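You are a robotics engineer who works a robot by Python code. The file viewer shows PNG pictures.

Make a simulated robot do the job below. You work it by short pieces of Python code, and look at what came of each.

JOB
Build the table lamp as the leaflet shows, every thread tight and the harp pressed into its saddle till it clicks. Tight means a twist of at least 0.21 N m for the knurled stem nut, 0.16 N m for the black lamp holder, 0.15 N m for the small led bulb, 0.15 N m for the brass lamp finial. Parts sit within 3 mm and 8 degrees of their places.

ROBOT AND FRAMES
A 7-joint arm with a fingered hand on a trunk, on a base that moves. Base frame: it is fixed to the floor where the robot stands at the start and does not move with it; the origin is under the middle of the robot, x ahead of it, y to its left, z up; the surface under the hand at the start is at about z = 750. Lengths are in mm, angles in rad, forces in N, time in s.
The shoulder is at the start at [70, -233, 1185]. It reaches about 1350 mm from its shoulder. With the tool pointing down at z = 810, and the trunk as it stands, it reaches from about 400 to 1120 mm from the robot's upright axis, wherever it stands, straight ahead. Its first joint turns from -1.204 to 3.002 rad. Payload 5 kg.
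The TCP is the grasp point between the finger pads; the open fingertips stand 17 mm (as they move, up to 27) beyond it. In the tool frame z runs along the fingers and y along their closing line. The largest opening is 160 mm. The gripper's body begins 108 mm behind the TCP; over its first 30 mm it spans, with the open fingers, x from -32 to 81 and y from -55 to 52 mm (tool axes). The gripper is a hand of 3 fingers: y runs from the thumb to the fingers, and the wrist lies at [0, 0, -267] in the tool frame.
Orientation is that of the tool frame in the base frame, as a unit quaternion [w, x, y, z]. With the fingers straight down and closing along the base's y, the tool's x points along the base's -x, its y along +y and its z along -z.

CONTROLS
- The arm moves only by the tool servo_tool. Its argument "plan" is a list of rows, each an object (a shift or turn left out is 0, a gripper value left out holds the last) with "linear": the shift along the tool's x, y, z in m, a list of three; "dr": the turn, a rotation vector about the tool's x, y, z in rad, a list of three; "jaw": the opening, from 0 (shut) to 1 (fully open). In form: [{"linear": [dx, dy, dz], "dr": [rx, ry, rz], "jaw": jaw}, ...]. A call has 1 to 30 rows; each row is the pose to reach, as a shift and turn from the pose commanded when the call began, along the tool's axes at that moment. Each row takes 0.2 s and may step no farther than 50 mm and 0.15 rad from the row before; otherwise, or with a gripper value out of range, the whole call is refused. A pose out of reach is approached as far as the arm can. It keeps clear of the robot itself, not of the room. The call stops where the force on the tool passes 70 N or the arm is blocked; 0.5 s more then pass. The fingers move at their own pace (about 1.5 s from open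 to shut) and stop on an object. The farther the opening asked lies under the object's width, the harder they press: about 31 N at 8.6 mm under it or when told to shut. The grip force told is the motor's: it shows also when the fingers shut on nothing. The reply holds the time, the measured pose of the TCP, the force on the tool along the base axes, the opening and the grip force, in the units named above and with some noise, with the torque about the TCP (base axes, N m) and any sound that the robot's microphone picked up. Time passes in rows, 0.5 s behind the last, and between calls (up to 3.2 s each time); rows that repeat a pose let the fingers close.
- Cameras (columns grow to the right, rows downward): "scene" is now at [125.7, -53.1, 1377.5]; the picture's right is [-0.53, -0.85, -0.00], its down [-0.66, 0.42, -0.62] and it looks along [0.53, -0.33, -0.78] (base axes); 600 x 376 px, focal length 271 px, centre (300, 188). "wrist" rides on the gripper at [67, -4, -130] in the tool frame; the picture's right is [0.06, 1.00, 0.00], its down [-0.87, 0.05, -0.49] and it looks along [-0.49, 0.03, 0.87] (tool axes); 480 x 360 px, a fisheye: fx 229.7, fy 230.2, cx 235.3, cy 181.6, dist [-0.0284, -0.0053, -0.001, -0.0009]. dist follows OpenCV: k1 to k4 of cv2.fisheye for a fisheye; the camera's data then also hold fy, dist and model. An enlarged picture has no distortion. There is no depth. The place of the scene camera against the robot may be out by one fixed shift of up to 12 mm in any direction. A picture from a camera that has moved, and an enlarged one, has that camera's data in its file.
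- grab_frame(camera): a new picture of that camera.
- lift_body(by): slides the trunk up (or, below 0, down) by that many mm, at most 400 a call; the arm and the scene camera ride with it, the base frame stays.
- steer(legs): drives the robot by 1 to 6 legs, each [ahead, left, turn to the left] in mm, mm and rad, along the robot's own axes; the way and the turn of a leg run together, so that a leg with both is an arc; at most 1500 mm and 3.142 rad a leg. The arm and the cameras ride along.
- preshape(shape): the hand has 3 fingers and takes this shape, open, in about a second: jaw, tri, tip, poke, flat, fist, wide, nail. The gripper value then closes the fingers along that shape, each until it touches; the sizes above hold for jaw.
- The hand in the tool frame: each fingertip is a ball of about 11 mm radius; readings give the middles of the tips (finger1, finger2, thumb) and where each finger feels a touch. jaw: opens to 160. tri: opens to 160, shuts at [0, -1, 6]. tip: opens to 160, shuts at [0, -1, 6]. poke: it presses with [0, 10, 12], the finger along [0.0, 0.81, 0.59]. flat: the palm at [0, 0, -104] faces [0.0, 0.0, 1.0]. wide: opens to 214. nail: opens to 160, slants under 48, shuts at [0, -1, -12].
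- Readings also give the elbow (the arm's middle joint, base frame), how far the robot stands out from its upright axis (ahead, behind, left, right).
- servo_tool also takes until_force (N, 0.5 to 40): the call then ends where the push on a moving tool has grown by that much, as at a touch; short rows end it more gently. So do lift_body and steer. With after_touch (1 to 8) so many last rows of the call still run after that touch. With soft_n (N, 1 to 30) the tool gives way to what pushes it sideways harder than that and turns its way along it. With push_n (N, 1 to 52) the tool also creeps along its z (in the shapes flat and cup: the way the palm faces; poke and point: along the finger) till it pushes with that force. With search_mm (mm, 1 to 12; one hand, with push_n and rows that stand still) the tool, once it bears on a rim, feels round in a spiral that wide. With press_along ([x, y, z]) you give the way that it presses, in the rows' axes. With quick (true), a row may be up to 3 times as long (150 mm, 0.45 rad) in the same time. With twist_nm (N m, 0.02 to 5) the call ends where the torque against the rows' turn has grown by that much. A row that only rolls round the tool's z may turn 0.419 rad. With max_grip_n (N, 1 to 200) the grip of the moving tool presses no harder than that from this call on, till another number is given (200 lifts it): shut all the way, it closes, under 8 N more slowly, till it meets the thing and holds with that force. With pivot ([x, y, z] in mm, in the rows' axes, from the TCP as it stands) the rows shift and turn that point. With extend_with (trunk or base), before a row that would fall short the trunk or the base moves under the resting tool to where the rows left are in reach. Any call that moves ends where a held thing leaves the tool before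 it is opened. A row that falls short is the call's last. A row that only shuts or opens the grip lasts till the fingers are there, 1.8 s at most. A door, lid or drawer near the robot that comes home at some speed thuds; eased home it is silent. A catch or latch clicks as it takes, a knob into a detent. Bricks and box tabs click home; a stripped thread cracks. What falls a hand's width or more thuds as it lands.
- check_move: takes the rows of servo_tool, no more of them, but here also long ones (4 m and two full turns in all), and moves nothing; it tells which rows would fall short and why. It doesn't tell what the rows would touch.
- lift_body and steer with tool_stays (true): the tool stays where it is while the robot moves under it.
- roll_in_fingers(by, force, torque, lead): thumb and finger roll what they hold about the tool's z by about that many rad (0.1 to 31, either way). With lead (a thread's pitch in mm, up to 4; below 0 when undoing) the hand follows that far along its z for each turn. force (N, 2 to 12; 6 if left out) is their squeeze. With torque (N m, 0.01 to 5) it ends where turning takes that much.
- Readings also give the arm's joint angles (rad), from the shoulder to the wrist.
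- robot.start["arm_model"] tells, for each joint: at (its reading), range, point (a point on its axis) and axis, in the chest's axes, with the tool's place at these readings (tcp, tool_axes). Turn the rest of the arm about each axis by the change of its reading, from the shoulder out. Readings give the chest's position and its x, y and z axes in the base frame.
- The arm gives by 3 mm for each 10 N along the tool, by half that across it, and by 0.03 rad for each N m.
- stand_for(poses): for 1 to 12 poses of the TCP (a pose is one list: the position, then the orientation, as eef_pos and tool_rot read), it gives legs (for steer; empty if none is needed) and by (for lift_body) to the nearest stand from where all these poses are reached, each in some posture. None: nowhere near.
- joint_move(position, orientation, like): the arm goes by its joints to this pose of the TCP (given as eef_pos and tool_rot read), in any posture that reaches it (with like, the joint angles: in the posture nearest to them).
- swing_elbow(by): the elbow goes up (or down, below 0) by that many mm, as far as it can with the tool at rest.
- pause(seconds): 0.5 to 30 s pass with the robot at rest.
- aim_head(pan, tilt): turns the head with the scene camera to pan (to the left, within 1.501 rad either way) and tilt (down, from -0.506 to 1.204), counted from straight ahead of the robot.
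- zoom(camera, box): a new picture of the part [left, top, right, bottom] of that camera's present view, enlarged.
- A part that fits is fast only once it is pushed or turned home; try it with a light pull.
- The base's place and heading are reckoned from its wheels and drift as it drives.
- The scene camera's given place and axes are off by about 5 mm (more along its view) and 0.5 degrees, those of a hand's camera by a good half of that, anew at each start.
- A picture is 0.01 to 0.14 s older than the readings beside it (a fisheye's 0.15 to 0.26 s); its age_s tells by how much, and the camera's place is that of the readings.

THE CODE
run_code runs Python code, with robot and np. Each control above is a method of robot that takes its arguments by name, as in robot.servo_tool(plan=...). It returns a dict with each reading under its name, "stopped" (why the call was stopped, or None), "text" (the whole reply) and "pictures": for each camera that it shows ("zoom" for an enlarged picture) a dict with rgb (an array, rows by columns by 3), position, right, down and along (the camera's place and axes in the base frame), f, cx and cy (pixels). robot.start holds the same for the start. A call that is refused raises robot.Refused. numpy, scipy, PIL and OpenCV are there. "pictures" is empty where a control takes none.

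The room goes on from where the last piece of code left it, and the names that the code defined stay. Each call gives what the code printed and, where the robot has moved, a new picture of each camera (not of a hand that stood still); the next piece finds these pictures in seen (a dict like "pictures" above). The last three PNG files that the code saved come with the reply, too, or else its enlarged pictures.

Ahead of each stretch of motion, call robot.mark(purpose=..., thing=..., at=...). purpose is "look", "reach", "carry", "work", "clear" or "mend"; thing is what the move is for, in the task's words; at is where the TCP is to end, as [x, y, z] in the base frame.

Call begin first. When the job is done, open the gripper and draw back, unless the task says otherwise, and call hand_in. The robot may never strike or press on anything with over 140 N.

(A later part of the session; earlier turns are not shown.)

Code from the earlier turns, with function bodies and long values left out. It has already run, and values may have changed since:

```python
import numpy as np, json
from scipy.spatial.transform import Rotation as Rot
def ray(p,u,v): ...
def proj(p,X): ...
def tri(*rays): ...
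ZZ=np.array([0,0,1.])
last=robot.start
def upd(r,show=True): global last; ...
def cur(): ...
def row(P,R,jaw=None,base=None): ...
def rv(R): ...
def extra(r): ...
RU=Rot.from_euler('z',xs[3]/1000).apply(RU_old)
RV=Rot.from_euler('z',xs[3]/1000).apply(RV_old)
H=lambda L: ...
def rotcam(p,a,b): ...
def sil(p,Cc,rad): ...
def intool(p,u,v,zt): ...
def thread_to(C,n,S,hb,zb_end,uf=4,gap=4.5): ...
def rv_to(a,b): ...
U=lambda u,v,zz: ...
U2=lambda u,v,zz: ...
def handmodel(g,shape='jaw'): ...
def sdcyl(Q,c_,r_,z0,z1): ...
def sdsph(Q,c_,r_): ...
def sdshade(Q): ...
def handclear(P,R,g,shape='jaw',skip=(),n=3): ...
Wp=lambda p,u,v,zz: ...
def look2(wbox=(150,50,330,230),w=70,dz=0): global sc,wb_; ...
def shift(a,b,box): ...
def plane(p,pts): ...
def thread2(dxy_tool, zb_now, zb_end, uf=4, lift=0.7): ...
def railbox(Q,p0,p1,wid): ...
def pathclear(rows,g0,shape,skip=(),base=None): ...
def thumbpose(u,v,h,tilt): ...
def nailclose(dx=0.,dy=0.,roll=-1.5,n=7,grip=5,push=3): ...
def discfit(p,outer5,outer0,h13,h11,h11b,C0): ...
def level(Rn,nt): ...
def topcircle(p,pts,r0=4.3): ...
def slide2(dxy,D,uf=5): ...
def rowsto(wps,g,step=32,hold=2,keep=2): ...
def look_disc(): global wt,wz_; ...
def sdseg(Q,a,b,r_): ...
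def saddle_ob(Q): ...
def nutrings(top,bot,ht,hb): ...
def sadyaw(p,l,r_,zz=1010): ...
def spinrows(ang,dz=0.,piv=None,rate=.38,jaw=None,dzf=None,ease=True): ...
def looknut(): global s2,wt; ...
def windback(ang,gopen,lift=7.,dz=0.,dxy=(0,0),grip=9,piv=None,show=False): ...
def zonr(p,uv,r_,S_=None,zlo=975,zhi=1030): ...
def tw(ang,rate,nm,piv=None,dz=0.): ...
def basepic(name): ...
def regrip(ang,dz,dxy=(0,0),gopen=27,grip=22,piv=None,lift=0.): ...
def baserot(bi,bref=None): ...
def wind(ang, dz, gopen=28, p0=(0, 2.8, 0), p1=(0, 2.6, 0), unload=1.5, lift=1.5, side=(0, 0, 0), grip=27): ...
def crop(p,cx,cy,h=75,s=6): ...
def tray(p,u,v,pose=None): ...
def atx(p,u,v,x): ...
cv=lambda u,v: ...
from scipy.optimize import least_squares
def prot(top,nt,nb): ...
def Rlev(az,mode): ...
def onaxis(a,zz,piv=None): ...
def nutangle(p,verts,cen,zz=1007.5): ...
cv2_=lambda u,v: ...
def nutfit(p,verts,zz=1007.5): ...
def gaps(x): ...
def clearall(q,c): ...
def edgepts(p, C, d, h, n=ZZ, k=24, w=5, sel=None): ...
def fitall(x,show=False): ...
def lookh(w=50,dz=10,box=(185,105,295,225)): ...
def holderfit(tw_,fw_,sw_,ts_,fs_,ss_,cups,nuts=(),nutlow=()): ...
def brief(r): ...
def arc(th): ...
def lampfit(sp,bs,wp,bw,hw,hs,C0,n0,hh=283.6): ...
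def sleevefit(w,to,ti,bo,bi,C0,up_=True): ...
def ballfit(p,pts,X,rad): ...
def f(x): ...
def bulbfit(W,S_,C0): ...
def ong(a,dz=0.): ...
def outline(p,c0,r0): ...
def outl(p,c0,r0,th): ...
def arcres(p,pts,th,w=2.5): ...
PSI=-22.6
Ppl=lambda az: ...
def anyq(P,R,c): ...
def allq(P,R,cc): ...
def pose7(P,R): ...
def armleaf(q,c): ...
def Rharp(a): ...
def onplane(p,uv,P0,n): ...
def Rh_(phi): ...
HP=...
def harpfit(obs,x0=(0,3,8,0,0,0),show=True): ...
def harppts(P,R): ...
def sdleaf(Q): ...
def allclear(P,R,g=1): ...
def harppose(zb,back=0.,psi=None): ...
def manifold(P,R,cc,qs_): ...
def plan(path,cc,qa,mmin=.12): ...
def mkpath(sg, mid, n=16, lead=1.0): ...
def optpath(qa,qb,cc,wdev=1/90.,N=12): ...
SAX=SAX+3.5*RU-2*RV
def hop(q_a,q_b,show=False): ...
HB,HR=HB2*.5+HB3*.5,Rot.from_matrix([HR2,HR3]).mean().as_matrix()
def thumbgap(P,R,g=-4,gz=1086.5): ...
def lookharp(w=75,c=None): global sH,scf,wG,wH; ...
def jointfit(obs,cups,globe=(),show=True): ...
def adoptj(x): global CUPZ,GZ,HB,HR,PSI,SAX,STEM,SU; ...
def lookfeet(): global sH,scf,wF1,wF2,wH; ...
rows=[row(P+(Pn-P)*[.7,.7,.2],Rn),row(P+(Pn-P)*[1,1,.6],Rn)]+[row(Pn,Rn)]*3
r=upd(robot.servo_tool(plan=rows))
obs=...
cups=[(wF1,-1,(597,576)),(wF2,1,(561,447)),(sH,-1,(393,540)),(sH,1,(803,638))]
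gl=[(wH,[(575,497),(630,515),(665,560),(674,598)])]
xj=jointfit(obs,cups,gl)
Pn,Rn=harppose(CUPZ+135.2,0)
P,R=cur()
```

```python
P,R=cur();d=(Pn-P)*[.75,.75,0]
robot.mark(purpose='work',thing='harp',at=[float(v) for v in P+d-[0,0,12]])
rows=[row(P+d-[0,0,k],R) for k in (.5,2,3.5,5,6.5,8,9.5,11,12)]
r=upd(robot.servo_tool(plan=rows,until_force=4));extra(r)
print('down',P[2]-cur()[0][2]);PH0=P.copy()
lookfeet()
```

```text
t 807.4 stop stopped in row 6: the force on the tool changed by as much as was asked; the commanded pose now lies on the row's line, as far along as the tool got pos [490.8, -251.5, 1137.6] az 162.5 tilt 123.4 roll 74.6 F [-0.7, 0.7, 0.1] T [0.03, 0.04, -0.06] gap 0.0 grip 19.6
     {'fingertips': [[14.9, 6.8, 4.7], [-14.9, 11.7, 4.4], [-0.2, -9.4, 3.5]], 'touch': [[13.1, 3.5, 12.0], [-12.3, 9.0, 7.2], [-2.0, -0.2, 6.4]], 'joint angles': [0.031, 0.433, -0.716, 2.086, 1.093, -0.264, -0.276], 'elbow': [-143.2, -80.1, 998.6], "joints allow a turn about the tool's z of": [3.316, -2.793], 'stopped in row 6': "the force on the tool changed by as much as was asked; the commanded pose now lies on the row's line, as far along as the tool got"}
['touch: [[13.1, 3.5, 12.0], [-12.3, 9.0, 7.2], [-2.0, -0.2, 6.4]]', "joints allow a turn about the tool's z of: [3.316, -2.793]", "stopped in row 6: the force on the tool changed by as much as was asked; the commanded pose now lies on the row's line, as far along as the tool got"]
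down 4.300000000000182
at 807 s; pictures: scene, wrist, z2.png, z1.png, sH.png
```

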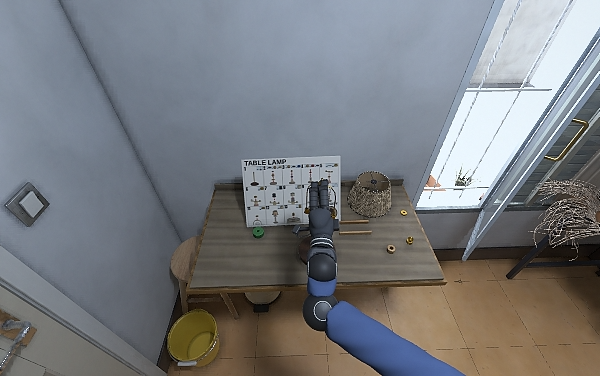

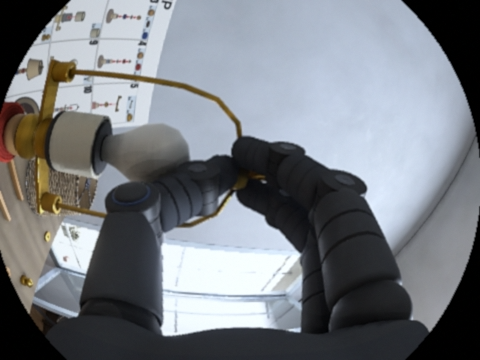

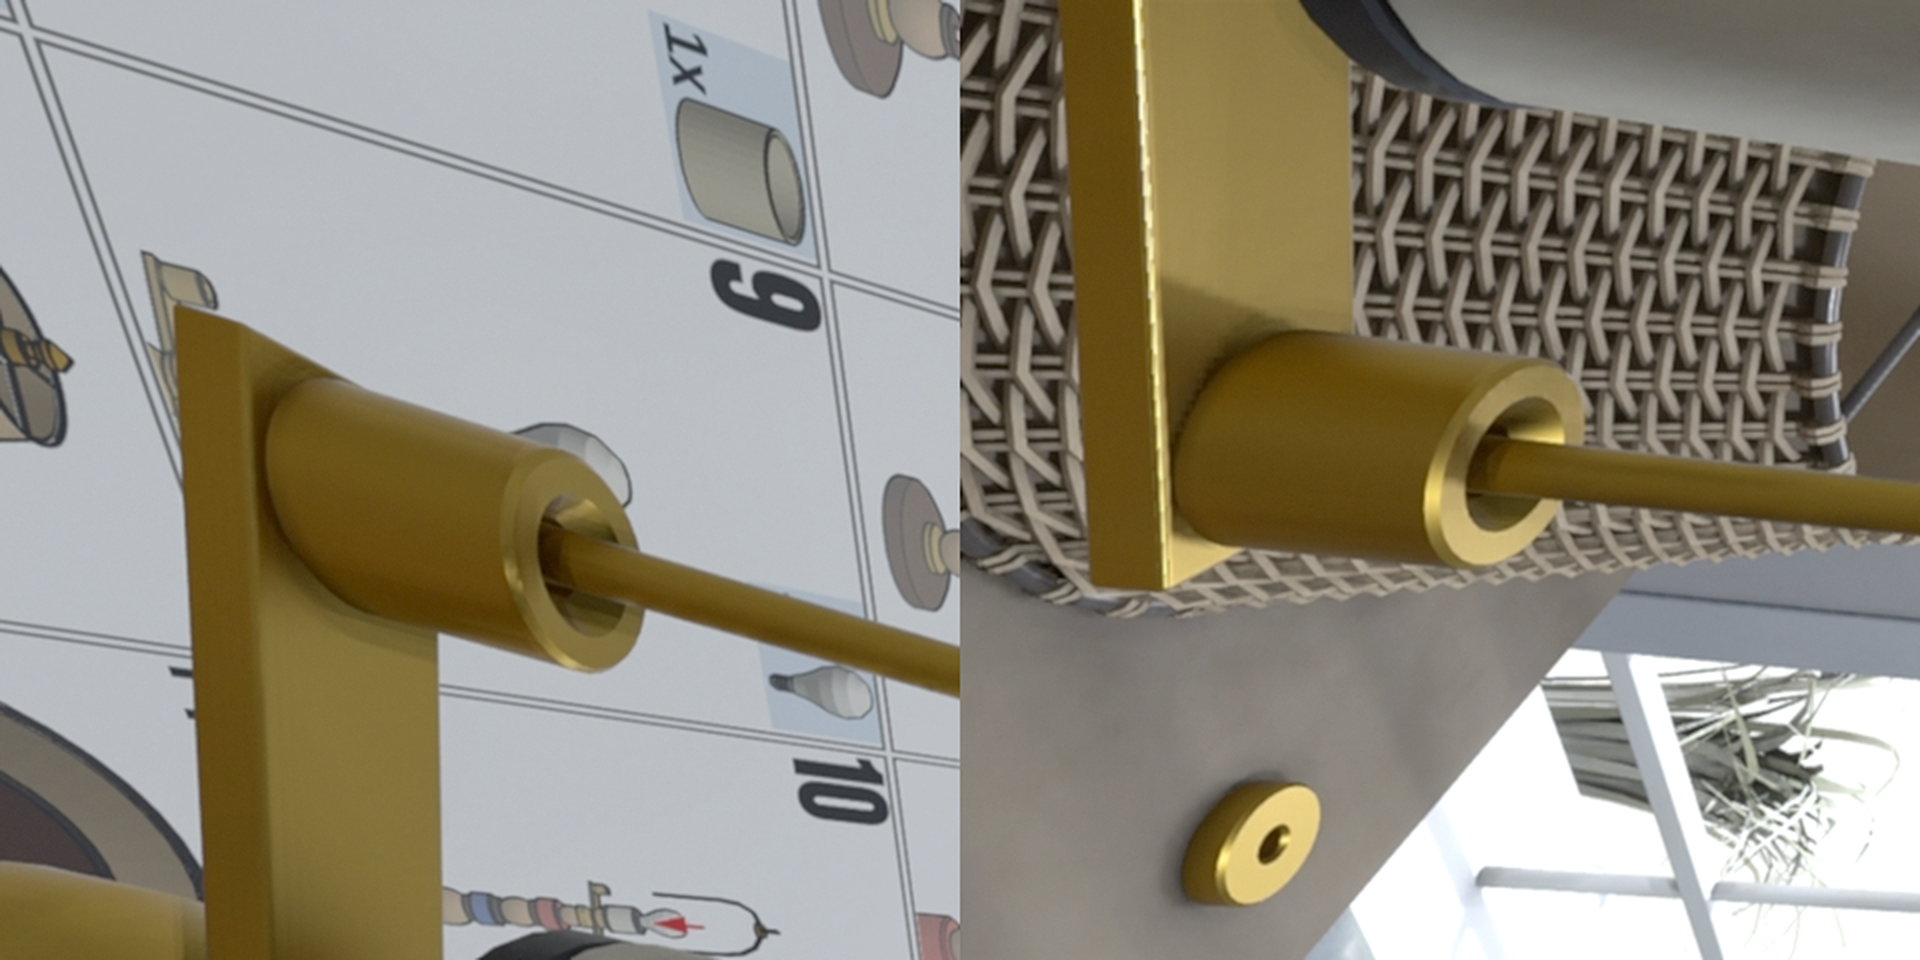

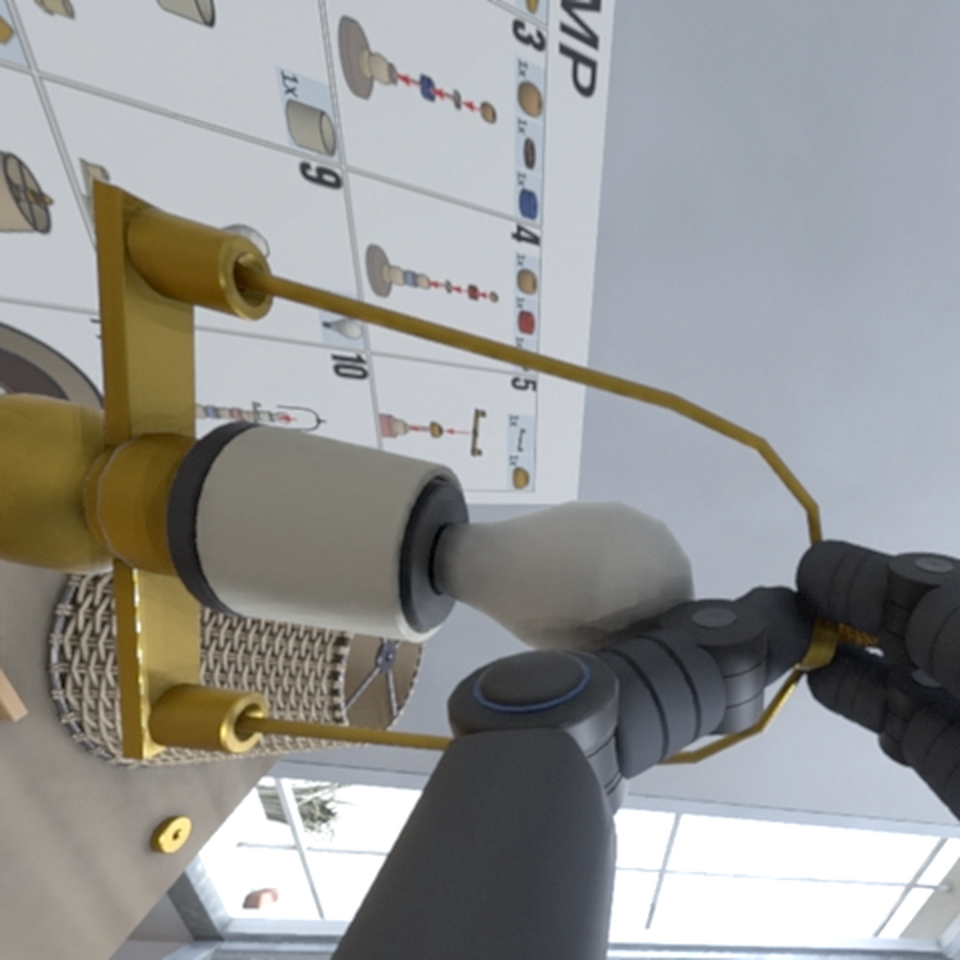

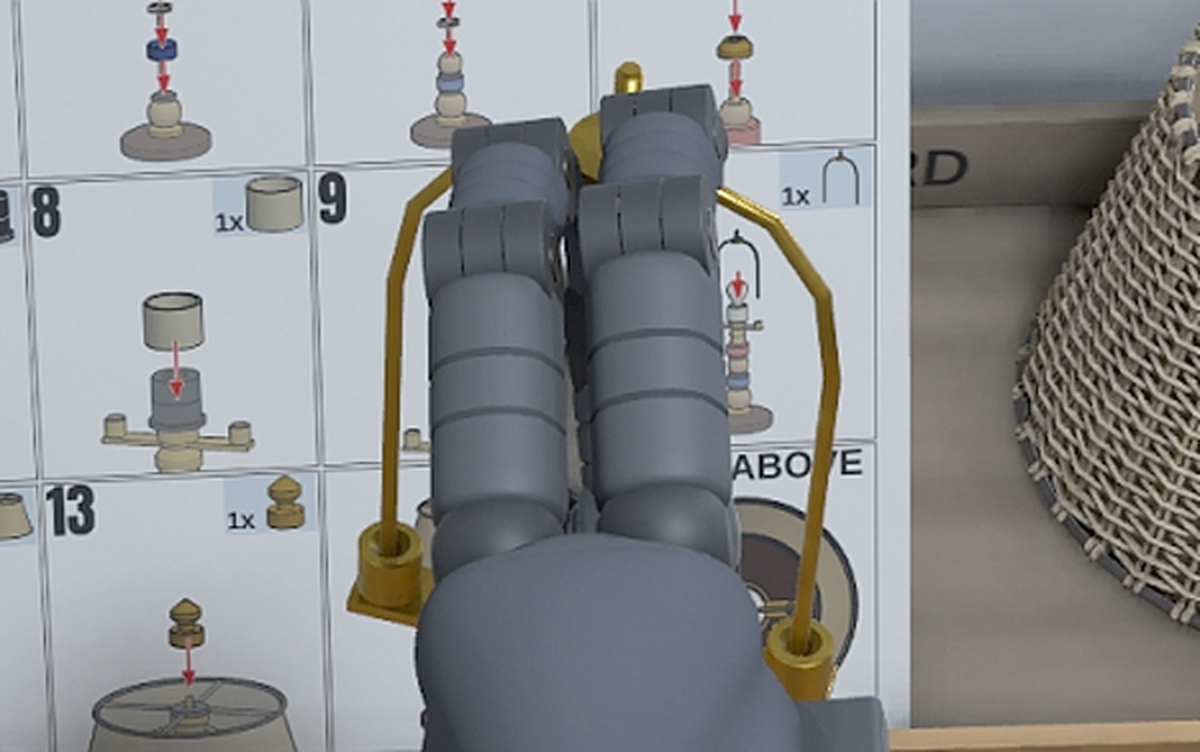

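```python
def depthnow(cl,cr):
    P,R=cur();e=np.cos(np.radians(PSI))*RU+np.sin(np.radians(PSI))*RV;F=[P+R@(HB+HR@np.array(HP[k])) for k in('RF','LF')];out=[]
    for p,uv,Fw in((wF1,cl,F[0]),(wF2,cr,F[1])):
        rr=least_squares(lambda x:proj(p,Fw+[0,0,x[0]])[0]-H([uv])[0],[4.]);out.append((rr.x[0].round(1),rr.fun.round(1)))
    print('depth',out)
depthnow((581,564),(555,463))
P,R=cur()
rows=[row(P-[0,0,k],R) for k in (1,2,3,4,5,6,7,8)]
r=upd(robot.servo_tool(plan=rows,until_force=13));extra(r)
print('down',P[2]-cur()[0][2])
lookfeet()
```

```text
depth [(np.float64(3.8), array([-0.1,  0.3])), (np.float64(3.3), array([-0.3,  2.9]))]
t 809.2 stop None pos [490.3, -250.1, 1131.9] az 162.5 tilt 123.3 roll 74.5 F [-5.3, 4.0, 10.2] T [0.17, 0.25, 0.02] gap 0.0 grip 20.0
     {'fingertips': [[14.4, 8.3, 5.0], [-14.9, 12.5, 5.9], [-0.4, -6.6, 3.6]], 'touch': [[12.9, 5.4, 13.5], [-11.8, 8.9, 6.6], [-1.6, 0.7, 4.9]], 'joint angles': [0.026, 0.433, -0.716, 2.079, 1.091, -0.26, -0.269], 'elbow': [-145.7, -78.8, 1001.8], "joints allow a turn about the tool's z of": [3.316, -2.793]}
['touch: [[12.9, 5.4, 13.5], [-11.8, 8.9, 6.6], [-1.6, 0.7, 4.9]]', "joints allow a turn about the tool's z of: [3.316, -2.793]"]
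down 5.699999999999818
at 809 s; pictures: scene, wrist, z2.png, z1.png, sH.png
```

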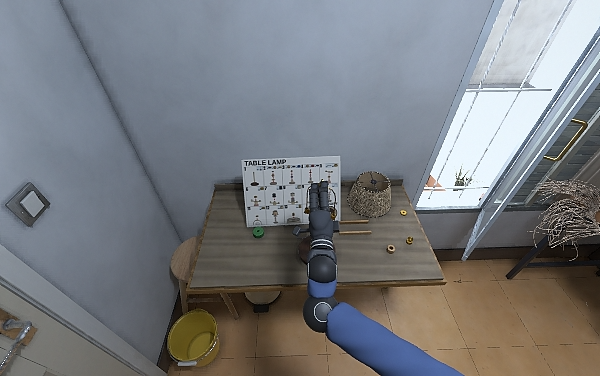

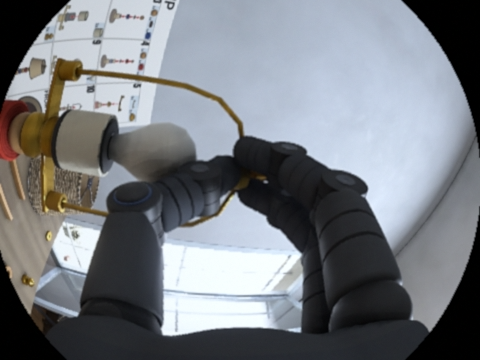

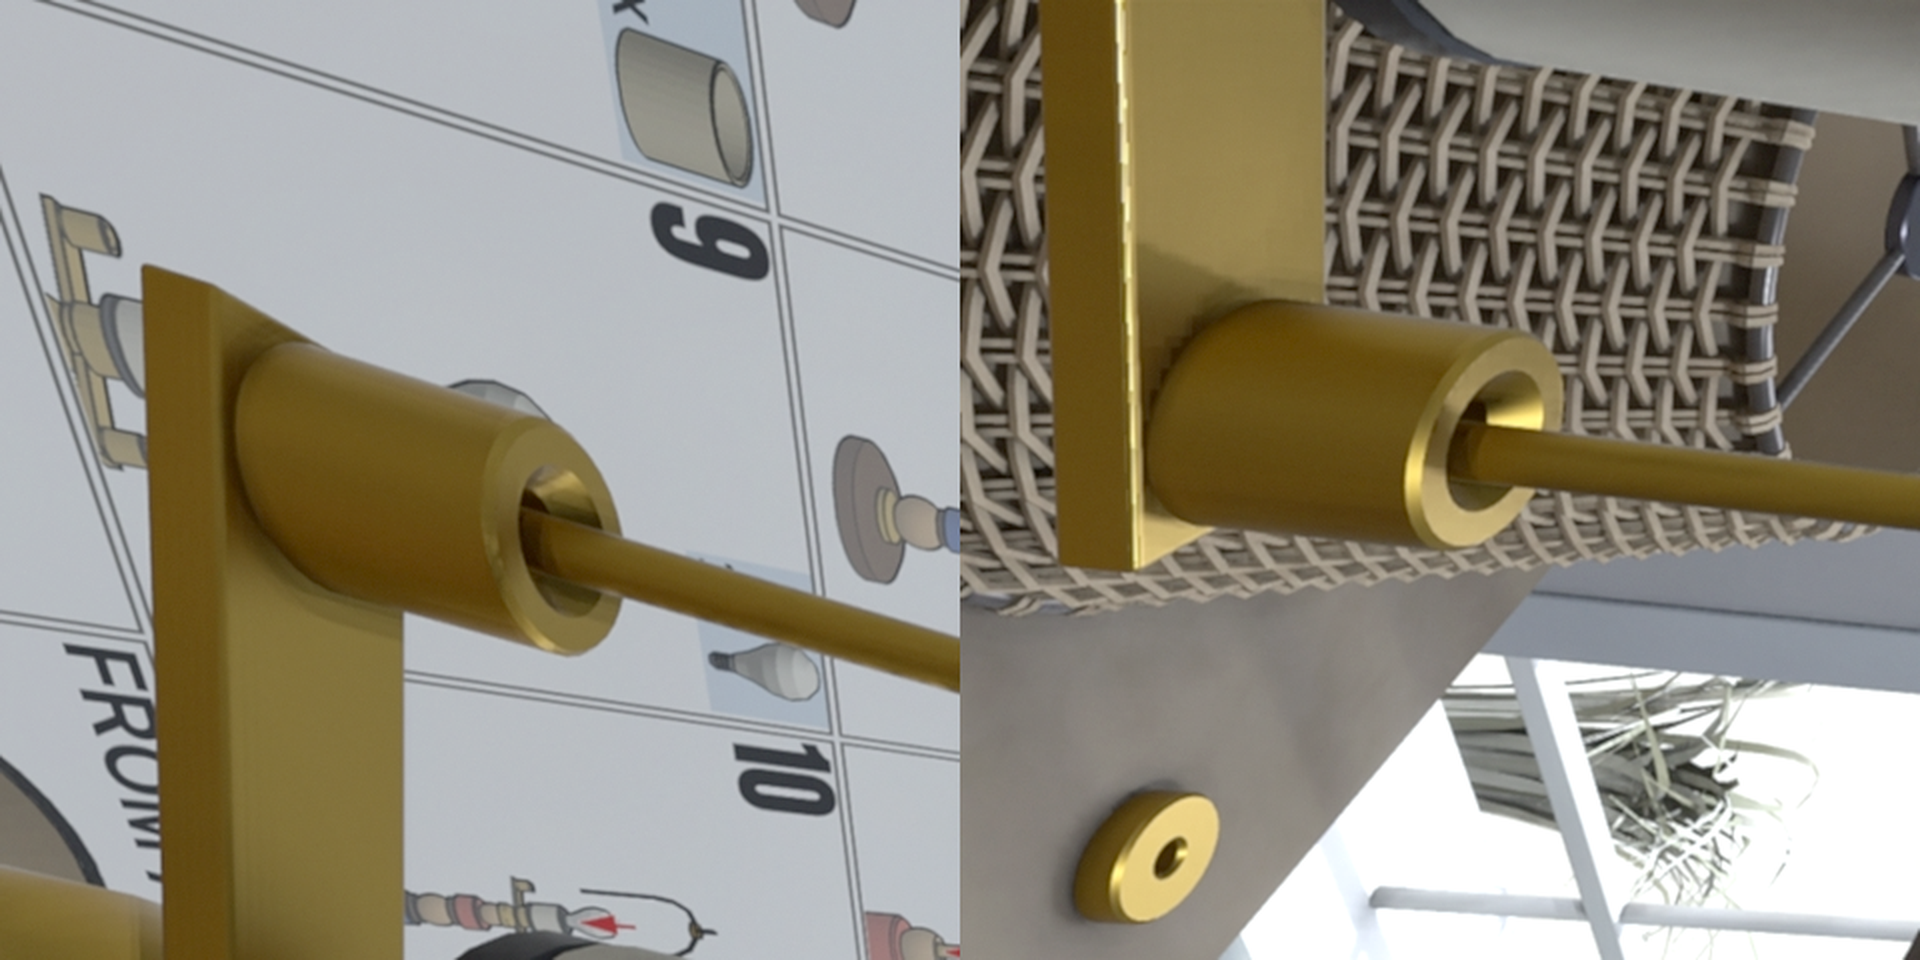

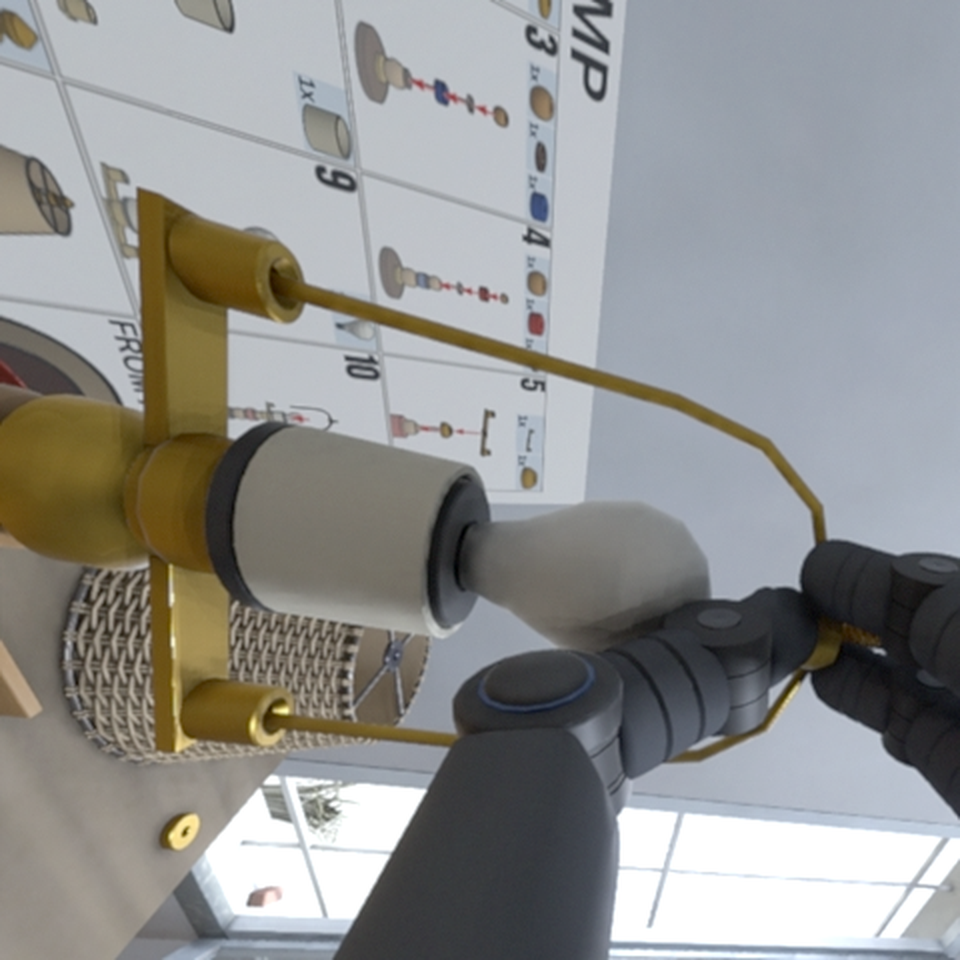

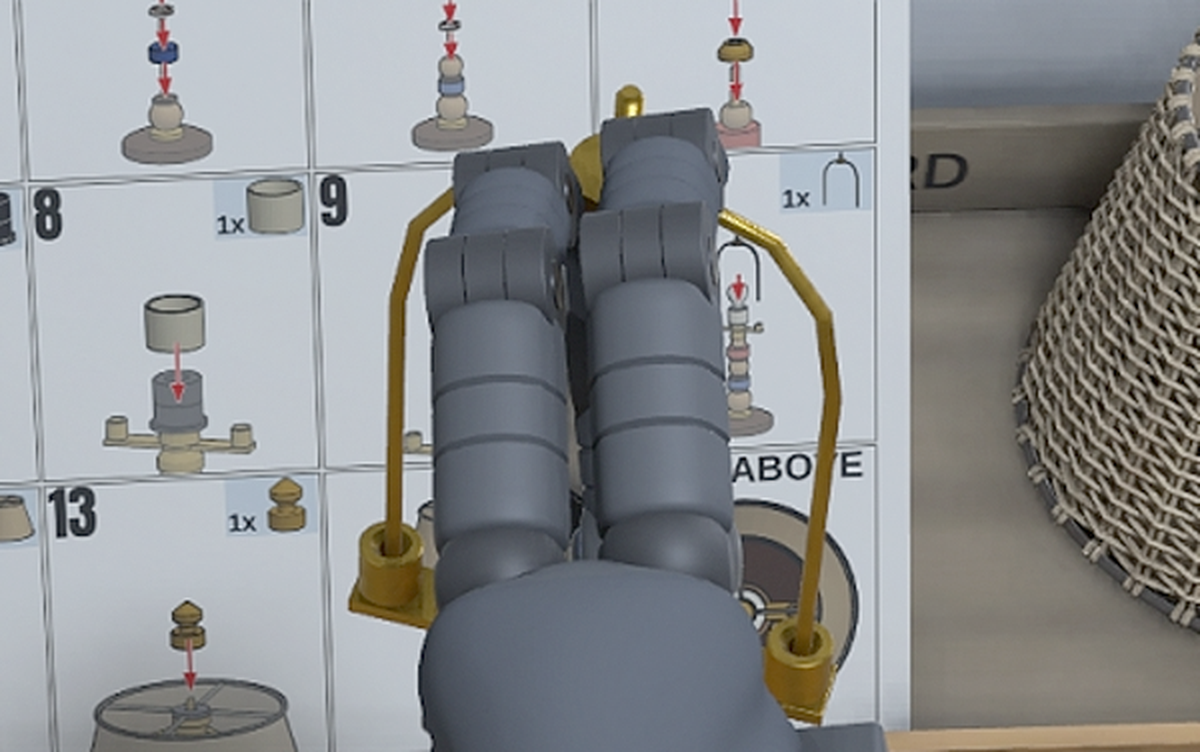

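```python
depthnow((561,538),(533,441))
P,R=cur();Fc=np.array(last['force'])
def atx(p,uv,xt):
    o,d=ray(p,*H([uv])[0]);o=R.T@(o-P);d=R.T@d;return (o+d*(xt-o[0])/d[0]).round(1)
print('thumb hinges',atx(wH,(718,618),13),atx(wH,(537,682),16),'finger',atx(wH,(937,566),27))
G_=least_squares(lambda x:ballfit(wH,[(615,502),(660,520),(700,560),(709,595),(560,640),(590,648)],x,22.5),np.r_[SAX[:2],GZ]).x;print('globe',G_,'in tool',R.T@(G_-P),R.T@(np.r_[SAX[:2],GZ]-P))
r=upd(robot.servo_tool(plan=[row(P+[0,0,2.2],R)]*3));extra(r)
P,R=cur()
```

```text
depth [(np.float64(9.2), array([-2.4,  8.4])), (np.float64(8.5), array([-2. , 18.2]))]
thumb hinges [ 13.  -20.9 -18. ] [ 16.  -46.8 -51.8] finger [ 27.   27.5 -14.1]
globe [ 500.63 -274.37 1083.19] in tool [  4.12 -52.3   17.8 ] [  8.69 -48.9    4.06]
t 809.9 stop None pos [491.2, -251.6, 1131.9] az 162.2 tilt 123.1 roll 74.5 F [-5.1, 2.7, 4.5] T [0.05, 0.22, -0.02] gap 0.0 grip 20.0
     {'mean force': [-4.6, 3.05, 5.39], 'fingertips': [[14.4, 8.3, 5.0], [-14.9, 12.5, 5.9], [-0.4, -6.6, 3.6]], 'touch': [[12.6, 4.7, 13.3], [-11.5, 8.8, 6.7], [-2.3, 0.7, 4.6]], 'joint angles': [0.026, 0.431, -0.716, 2.079, 1.091, -0.26, -0.272], 'elbow': [-147.1, -74.6, 997.9], "joints allow a turn about the tool's z of": [3.316, -2.793]}
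['mean force: [-4.6, 3.05, 5.39]', 'touch: [[12.6, 4.7, 13.3], [-11.5, 8.8, 6.7], [-2.3, 0.7, 4.6]]', "joints allow a turn about the tool's z of: [3.316, -2.793]"]
at 810 s; pictures: scene, wrist
```

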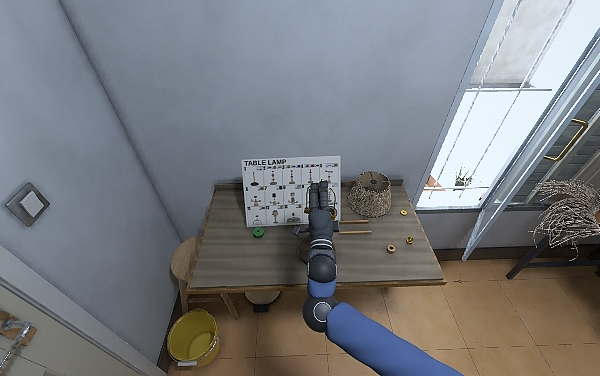

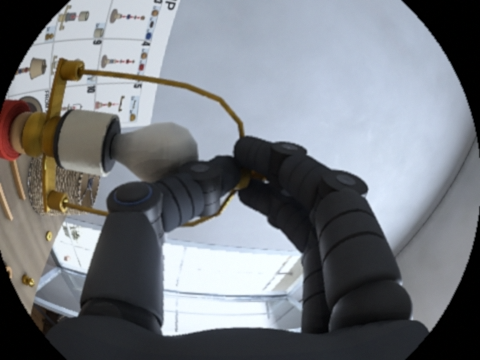

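```python
P,R=cur();Bc=P+R@(HB+[0,1.5,0]);e=np.cos(np.radians(PSI))*RU+np.sin(np.radians(PSI))*RV;fw=np.cross(ZZ,e)
rows=[]
for k in (.12,.3,.5,.7,.88,1,1,1):
    Rw=Rot.from_rotvec(-e*np.radians(12)*k).as_matrix();rows.append(row(Bc+Rw@(P-Bc)+(ZZ*.8-fw*.7)*min(1,k*3),Rw@R))
print((Rw@R)[:,2]);print(robot.check_move(plan=rows)['text'])
r=upd(robot.servo_tool(plan=rows));extra(r)
lookfeet()
```

```text
[ 0.64 -0.76 -0.05]
every row is in reach
fingertips at the last pose, as now bent (base frame): [[507.0, -244.0, 1139.0], [486.0, -264.0, 1149.0], [493.0, -254.0, 1127.0]]
t 811.6 stop None pos [489.4, -250.5, 1133.6] az 115.2 tilt 75.0 roll 79.9 F [0.5, -1.3, -0.6] T [-0.14, -0.01, 0.0] gap 0.0 grip 20.1
     {'mean force': [0.06, -1.4, -0.08], 'fingertips': [[14.4, 8.3, 5.0], [-15.2, 11.9, 5.0], [-0.4, -9.4, 4.3]], 'touch': [[14.4, 4.5, 16.0], [-11.3, 8.4, 6.8], [-1.7, 0.2, 3.9]], 'joint angles': [0.033, 0.389, -0.668, 2.171, 1.105, -0.51, -0.342], 'elbow': [-130.2, -59.2, 990.2], "joints allow a turn about the tool's z of": [3.491, -2.618]}
['mean force: [0.06, -1.4, -0.08]', 'touch: [[14.4, 4.5, 16.0], [-11.3, 8.4, 6.8], [-1.7, 0.2, 3.9]]', "joints allow a turn about the tool's z of: [3.491, -2.618]"]
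at 812 s; pictures: scene, wrist, z2.png, z1.png, sH.png
```

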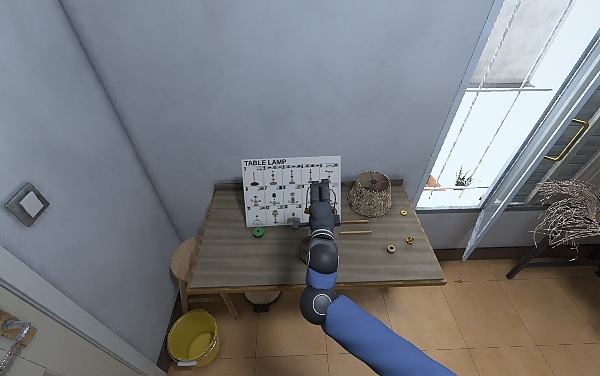

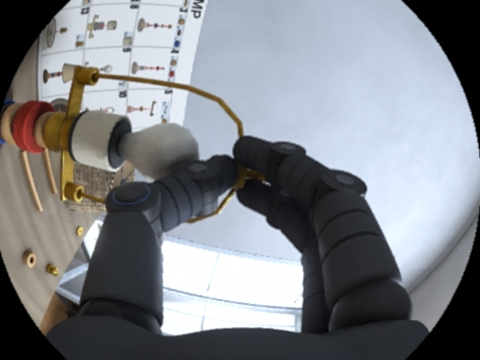

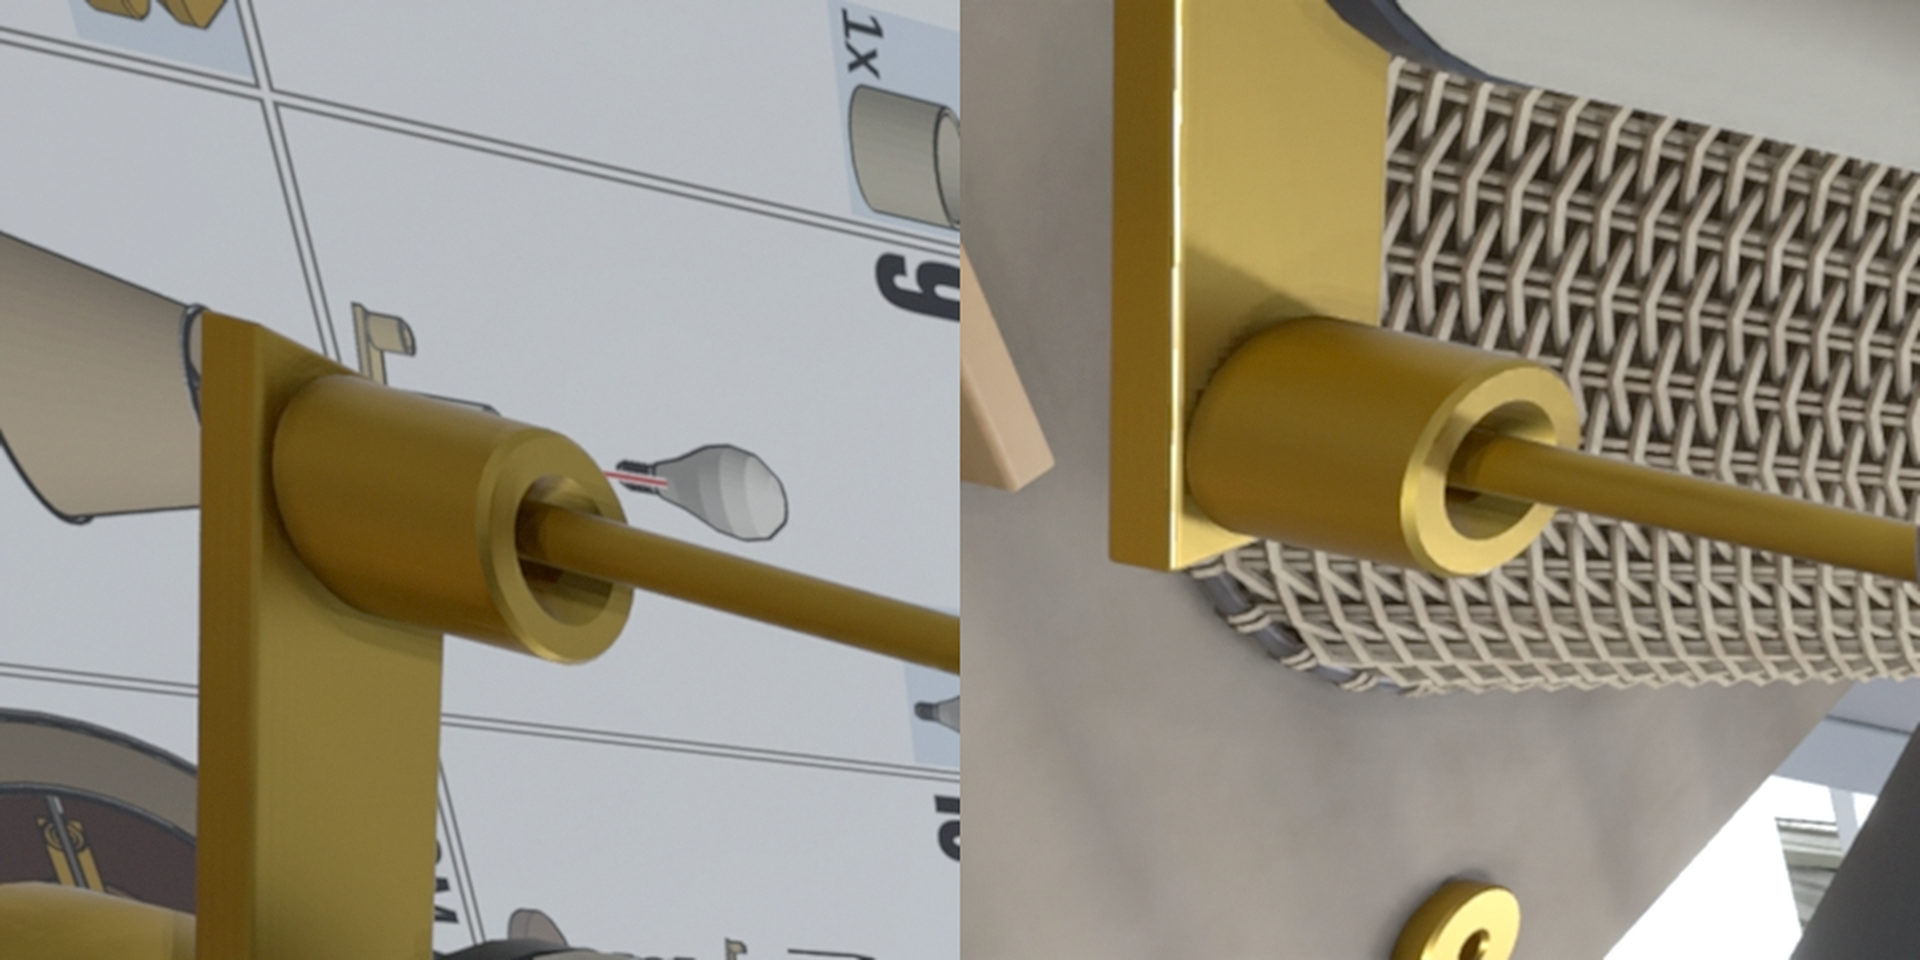

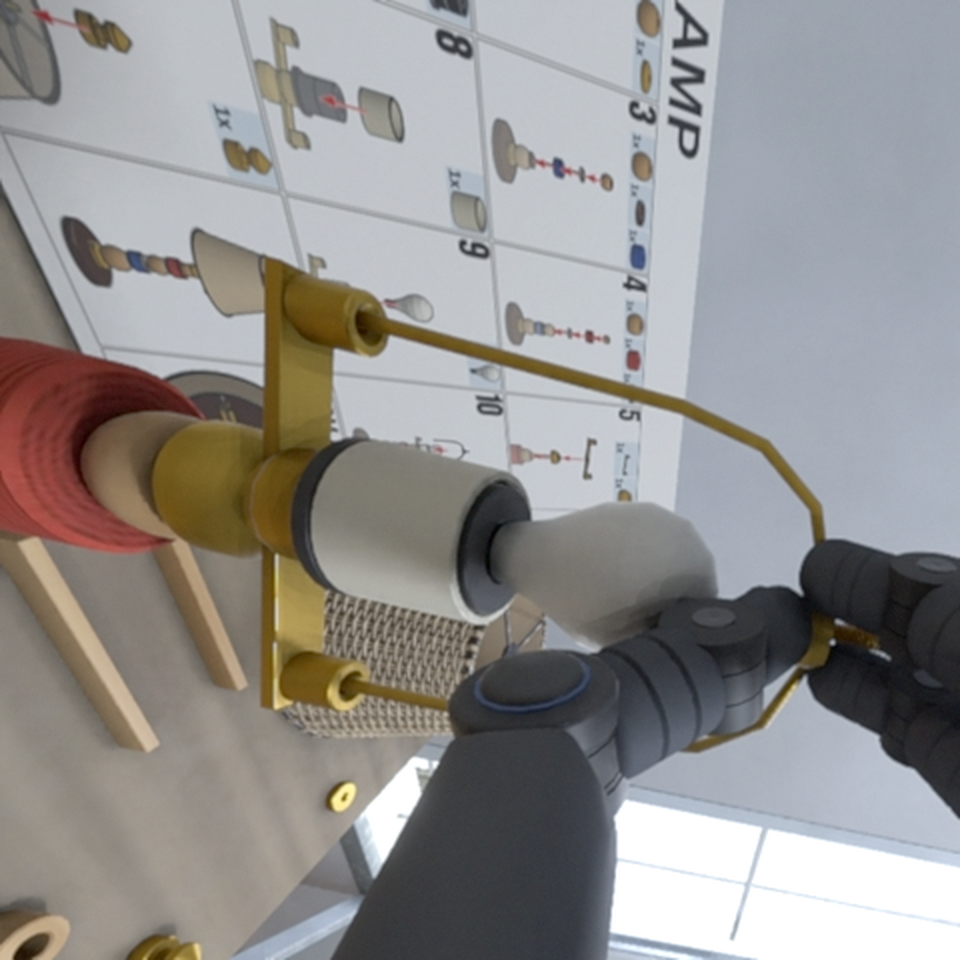

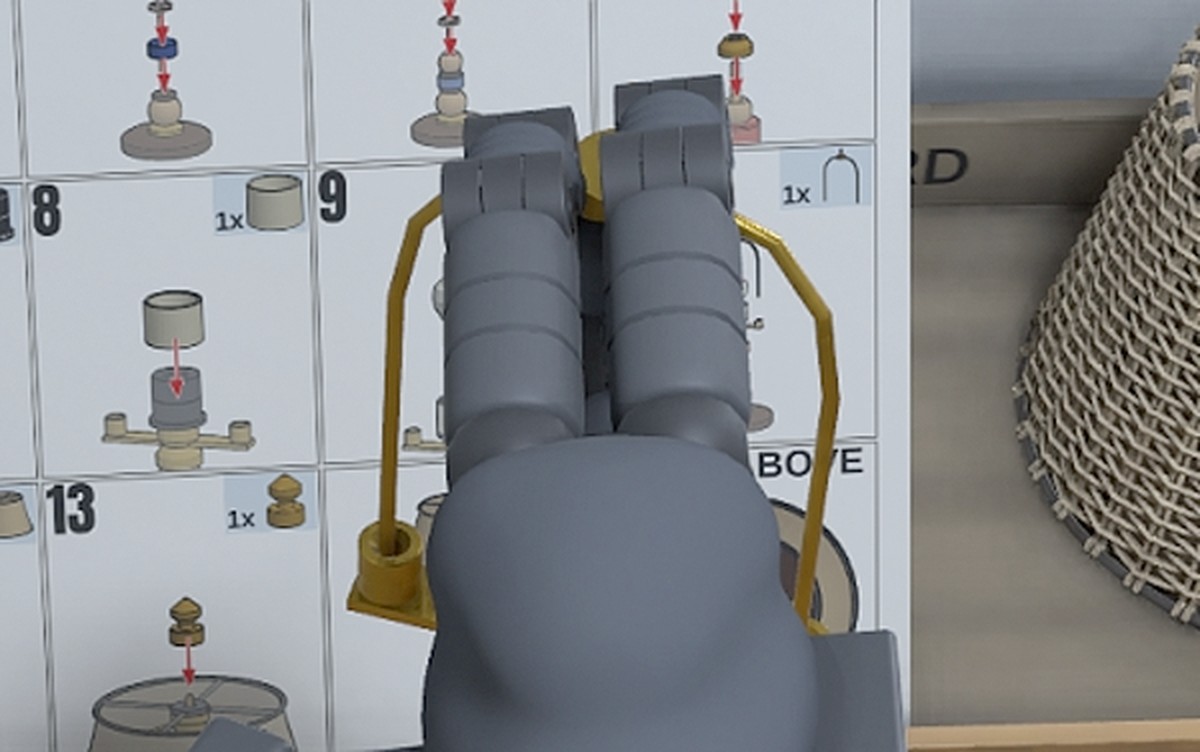

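```python
def jointfit2(obs,legs,cups):
    P,R=cur();x0=np.r_[HB,rv(HR)*100,SAX[:2],CUPZ,np.radians(PSI)*100,0,0]
    def f(x):
        Rr=Rot.from_rotvec(x[3:6]/100).as_matrix();out=[]
        C_=lambda p:p if np.linalg.norm(p['position']-P)<300 else rotcam(p,x[10],x[11])
        Wd=lambda k:P+R@(x[:3]+Rr@np.array(HP[k]))
        for p,k,uv in obs:out+=list((proj(C_(p),Wd(k))[0]-H([uv])[0])*.6)
        for p,s,uv in legs:
            a,b=proj(C_(p),Wd(s+'F'))[0],proj(C_(p),Wd(s+'F')*.6+.4*Wd(s+'1'))[0];d=(b-a)/np.linalg.norm(b-a);q=np.array(H([uv])[0])-a;out.append(d[0]*q[1]-d[1]*q[0])
        e=np.cos(x[9]/100)*RU+np.sin(x[9]/100)*RV
        for p,sg,uv in cups:out+=list(proj(C_(p),x[6:9]+sg*48.3*e)[0]-H([uv])[0])
        for k,sg in(('RF',-1),('LF',1)):out+=list((Wd(k)-x[6:9]-sg*48.3*e)[:2]*1.5)
        return out+[x[10]*.05,x[11]*.05,(x[9]-np.radians(PSI)*100)*.5]
    rr=least_squares(f,x0);x=rr.x;Rr=Rot.from_rotvec(x[3:6]/100).as_matrix();e=np.cos(x[9]/100)*RU+np.sin(x[9]/100)*RV
    print('max res',np.abs(rr.fun).max().round(1),'boss',x[:3].round(1),'rot',np.degrees(x[3:6]/100).round(1),'lamp',x[6:9].round(1),'psi',np.degrees(x[9]/100).round(1))
    for nm,k,sg in(('left','RF',-1),('right','LF',1)):
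        d=P+R@(x[:3]+Rr@np.array(HP[k]))-(x[6:9]+sg*48.3*e);print(nm,'along %.1f across %.1f up %.1f'%(d@e,d@np.cross(ZZ,e),d[2]))
    ax=R@Rr@[0,1,0];print('lean deg along %.1f across %.1f'%(np.degrees(ax@e),np.degrees(ax@np.cross(ZZ,e))));return x
obs=[(wH,'R1',(683,407)),(wH,'R2',(765,446)),(wH,'R3',(817,510)),(wH,'L3',(762,724)),(wH,'L2',(705,745)),(sH,'L1',(831,397)),(sH,'L2',(824,312)),(sH,'L3',(776,239)),(sH,'R2',(416,222)),(sH,'R1',(396,298))]
legs=[(wF1,'R',(570,539)),(wF1,'R',(940,636)),(wF2,'L',(550,463)),(wF2,'L',(930,540)),(sH,'R',(388,535)),(sH,'L',(803,615))]
cups=[(wF1,-1,(564,549)),(wF2,1,(540,470)),(sH,-1,(390,545))]
xj=jointfit2(obs,legs,cups)
```

```text
max res 1.6 boss [-2.4  3.5 12.3] rot [ -0.3 -15.3  10.5] lamp [ 495.2 -258.9 1010.2] psi -21.9
left along -0.8 across -0.3 up -8.1
right along -0.6 across 0.2 up -8.7
lean deg along 0.4 across 1.0
at 812 s; pictures: none, as the robot has not moved
```

```python
HB=xj[:3].copy();HR=Rot.from_rotvec(xj[3:6]/100).as_matrix();SAX=np.r_[xj[6:8],0];CUPZ=xj[8]
P,R=cur()
rows=[row(P-[0,0,k]-fw*1.2*min(1,k/2),R) for k in (1,2,3,4,5,6,7,8,9)]
r=upd(robot.servo_tool(plan=rows,until_force=20));extra(r)
print('down',P[2]-cur()[0][2])
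lookfeet()
```

```text
t 813.6 stop None pos [490.8, -249.5, 1127.7] az 115.6 tilt 75.5 roll 80.0 F [-1.4, -1.7, 8.3] T [-0.18, -0.05, -0.02] gap 0.0 grip 20.0
     {'fingertips': [[14.8, 7.9, 5.5], [-14.8, 12.6, 4.4], [0.2, -7.9, 3.4]], 'touch': [[14.0, 5.8, 14.9], [-10.8, 9.0, 7.2], [-1.1, -3.7, 2.3]], 'joint angles': [0.028, 0.389, -0.67, 2.161, 1.1, -0.496, -0.328], 'elbow': [-132.6, -56.4, 991.0], "joints allow a turn about the tool's z of": [3.316, -2.618], 'heard': 'snap'}
['touch: [[14.0, 5.8, 14.9], [-10.8, 9.0, 7.2], [-1.1, -3.7, 2.3]]', "joints allow a turn about the tool's z of: [3.316, -2.618]", 'heard: snap']
down 5.899999999999864
at 814 s; pictures: scene, wrist, z2.png, z1.png, sH.png
```

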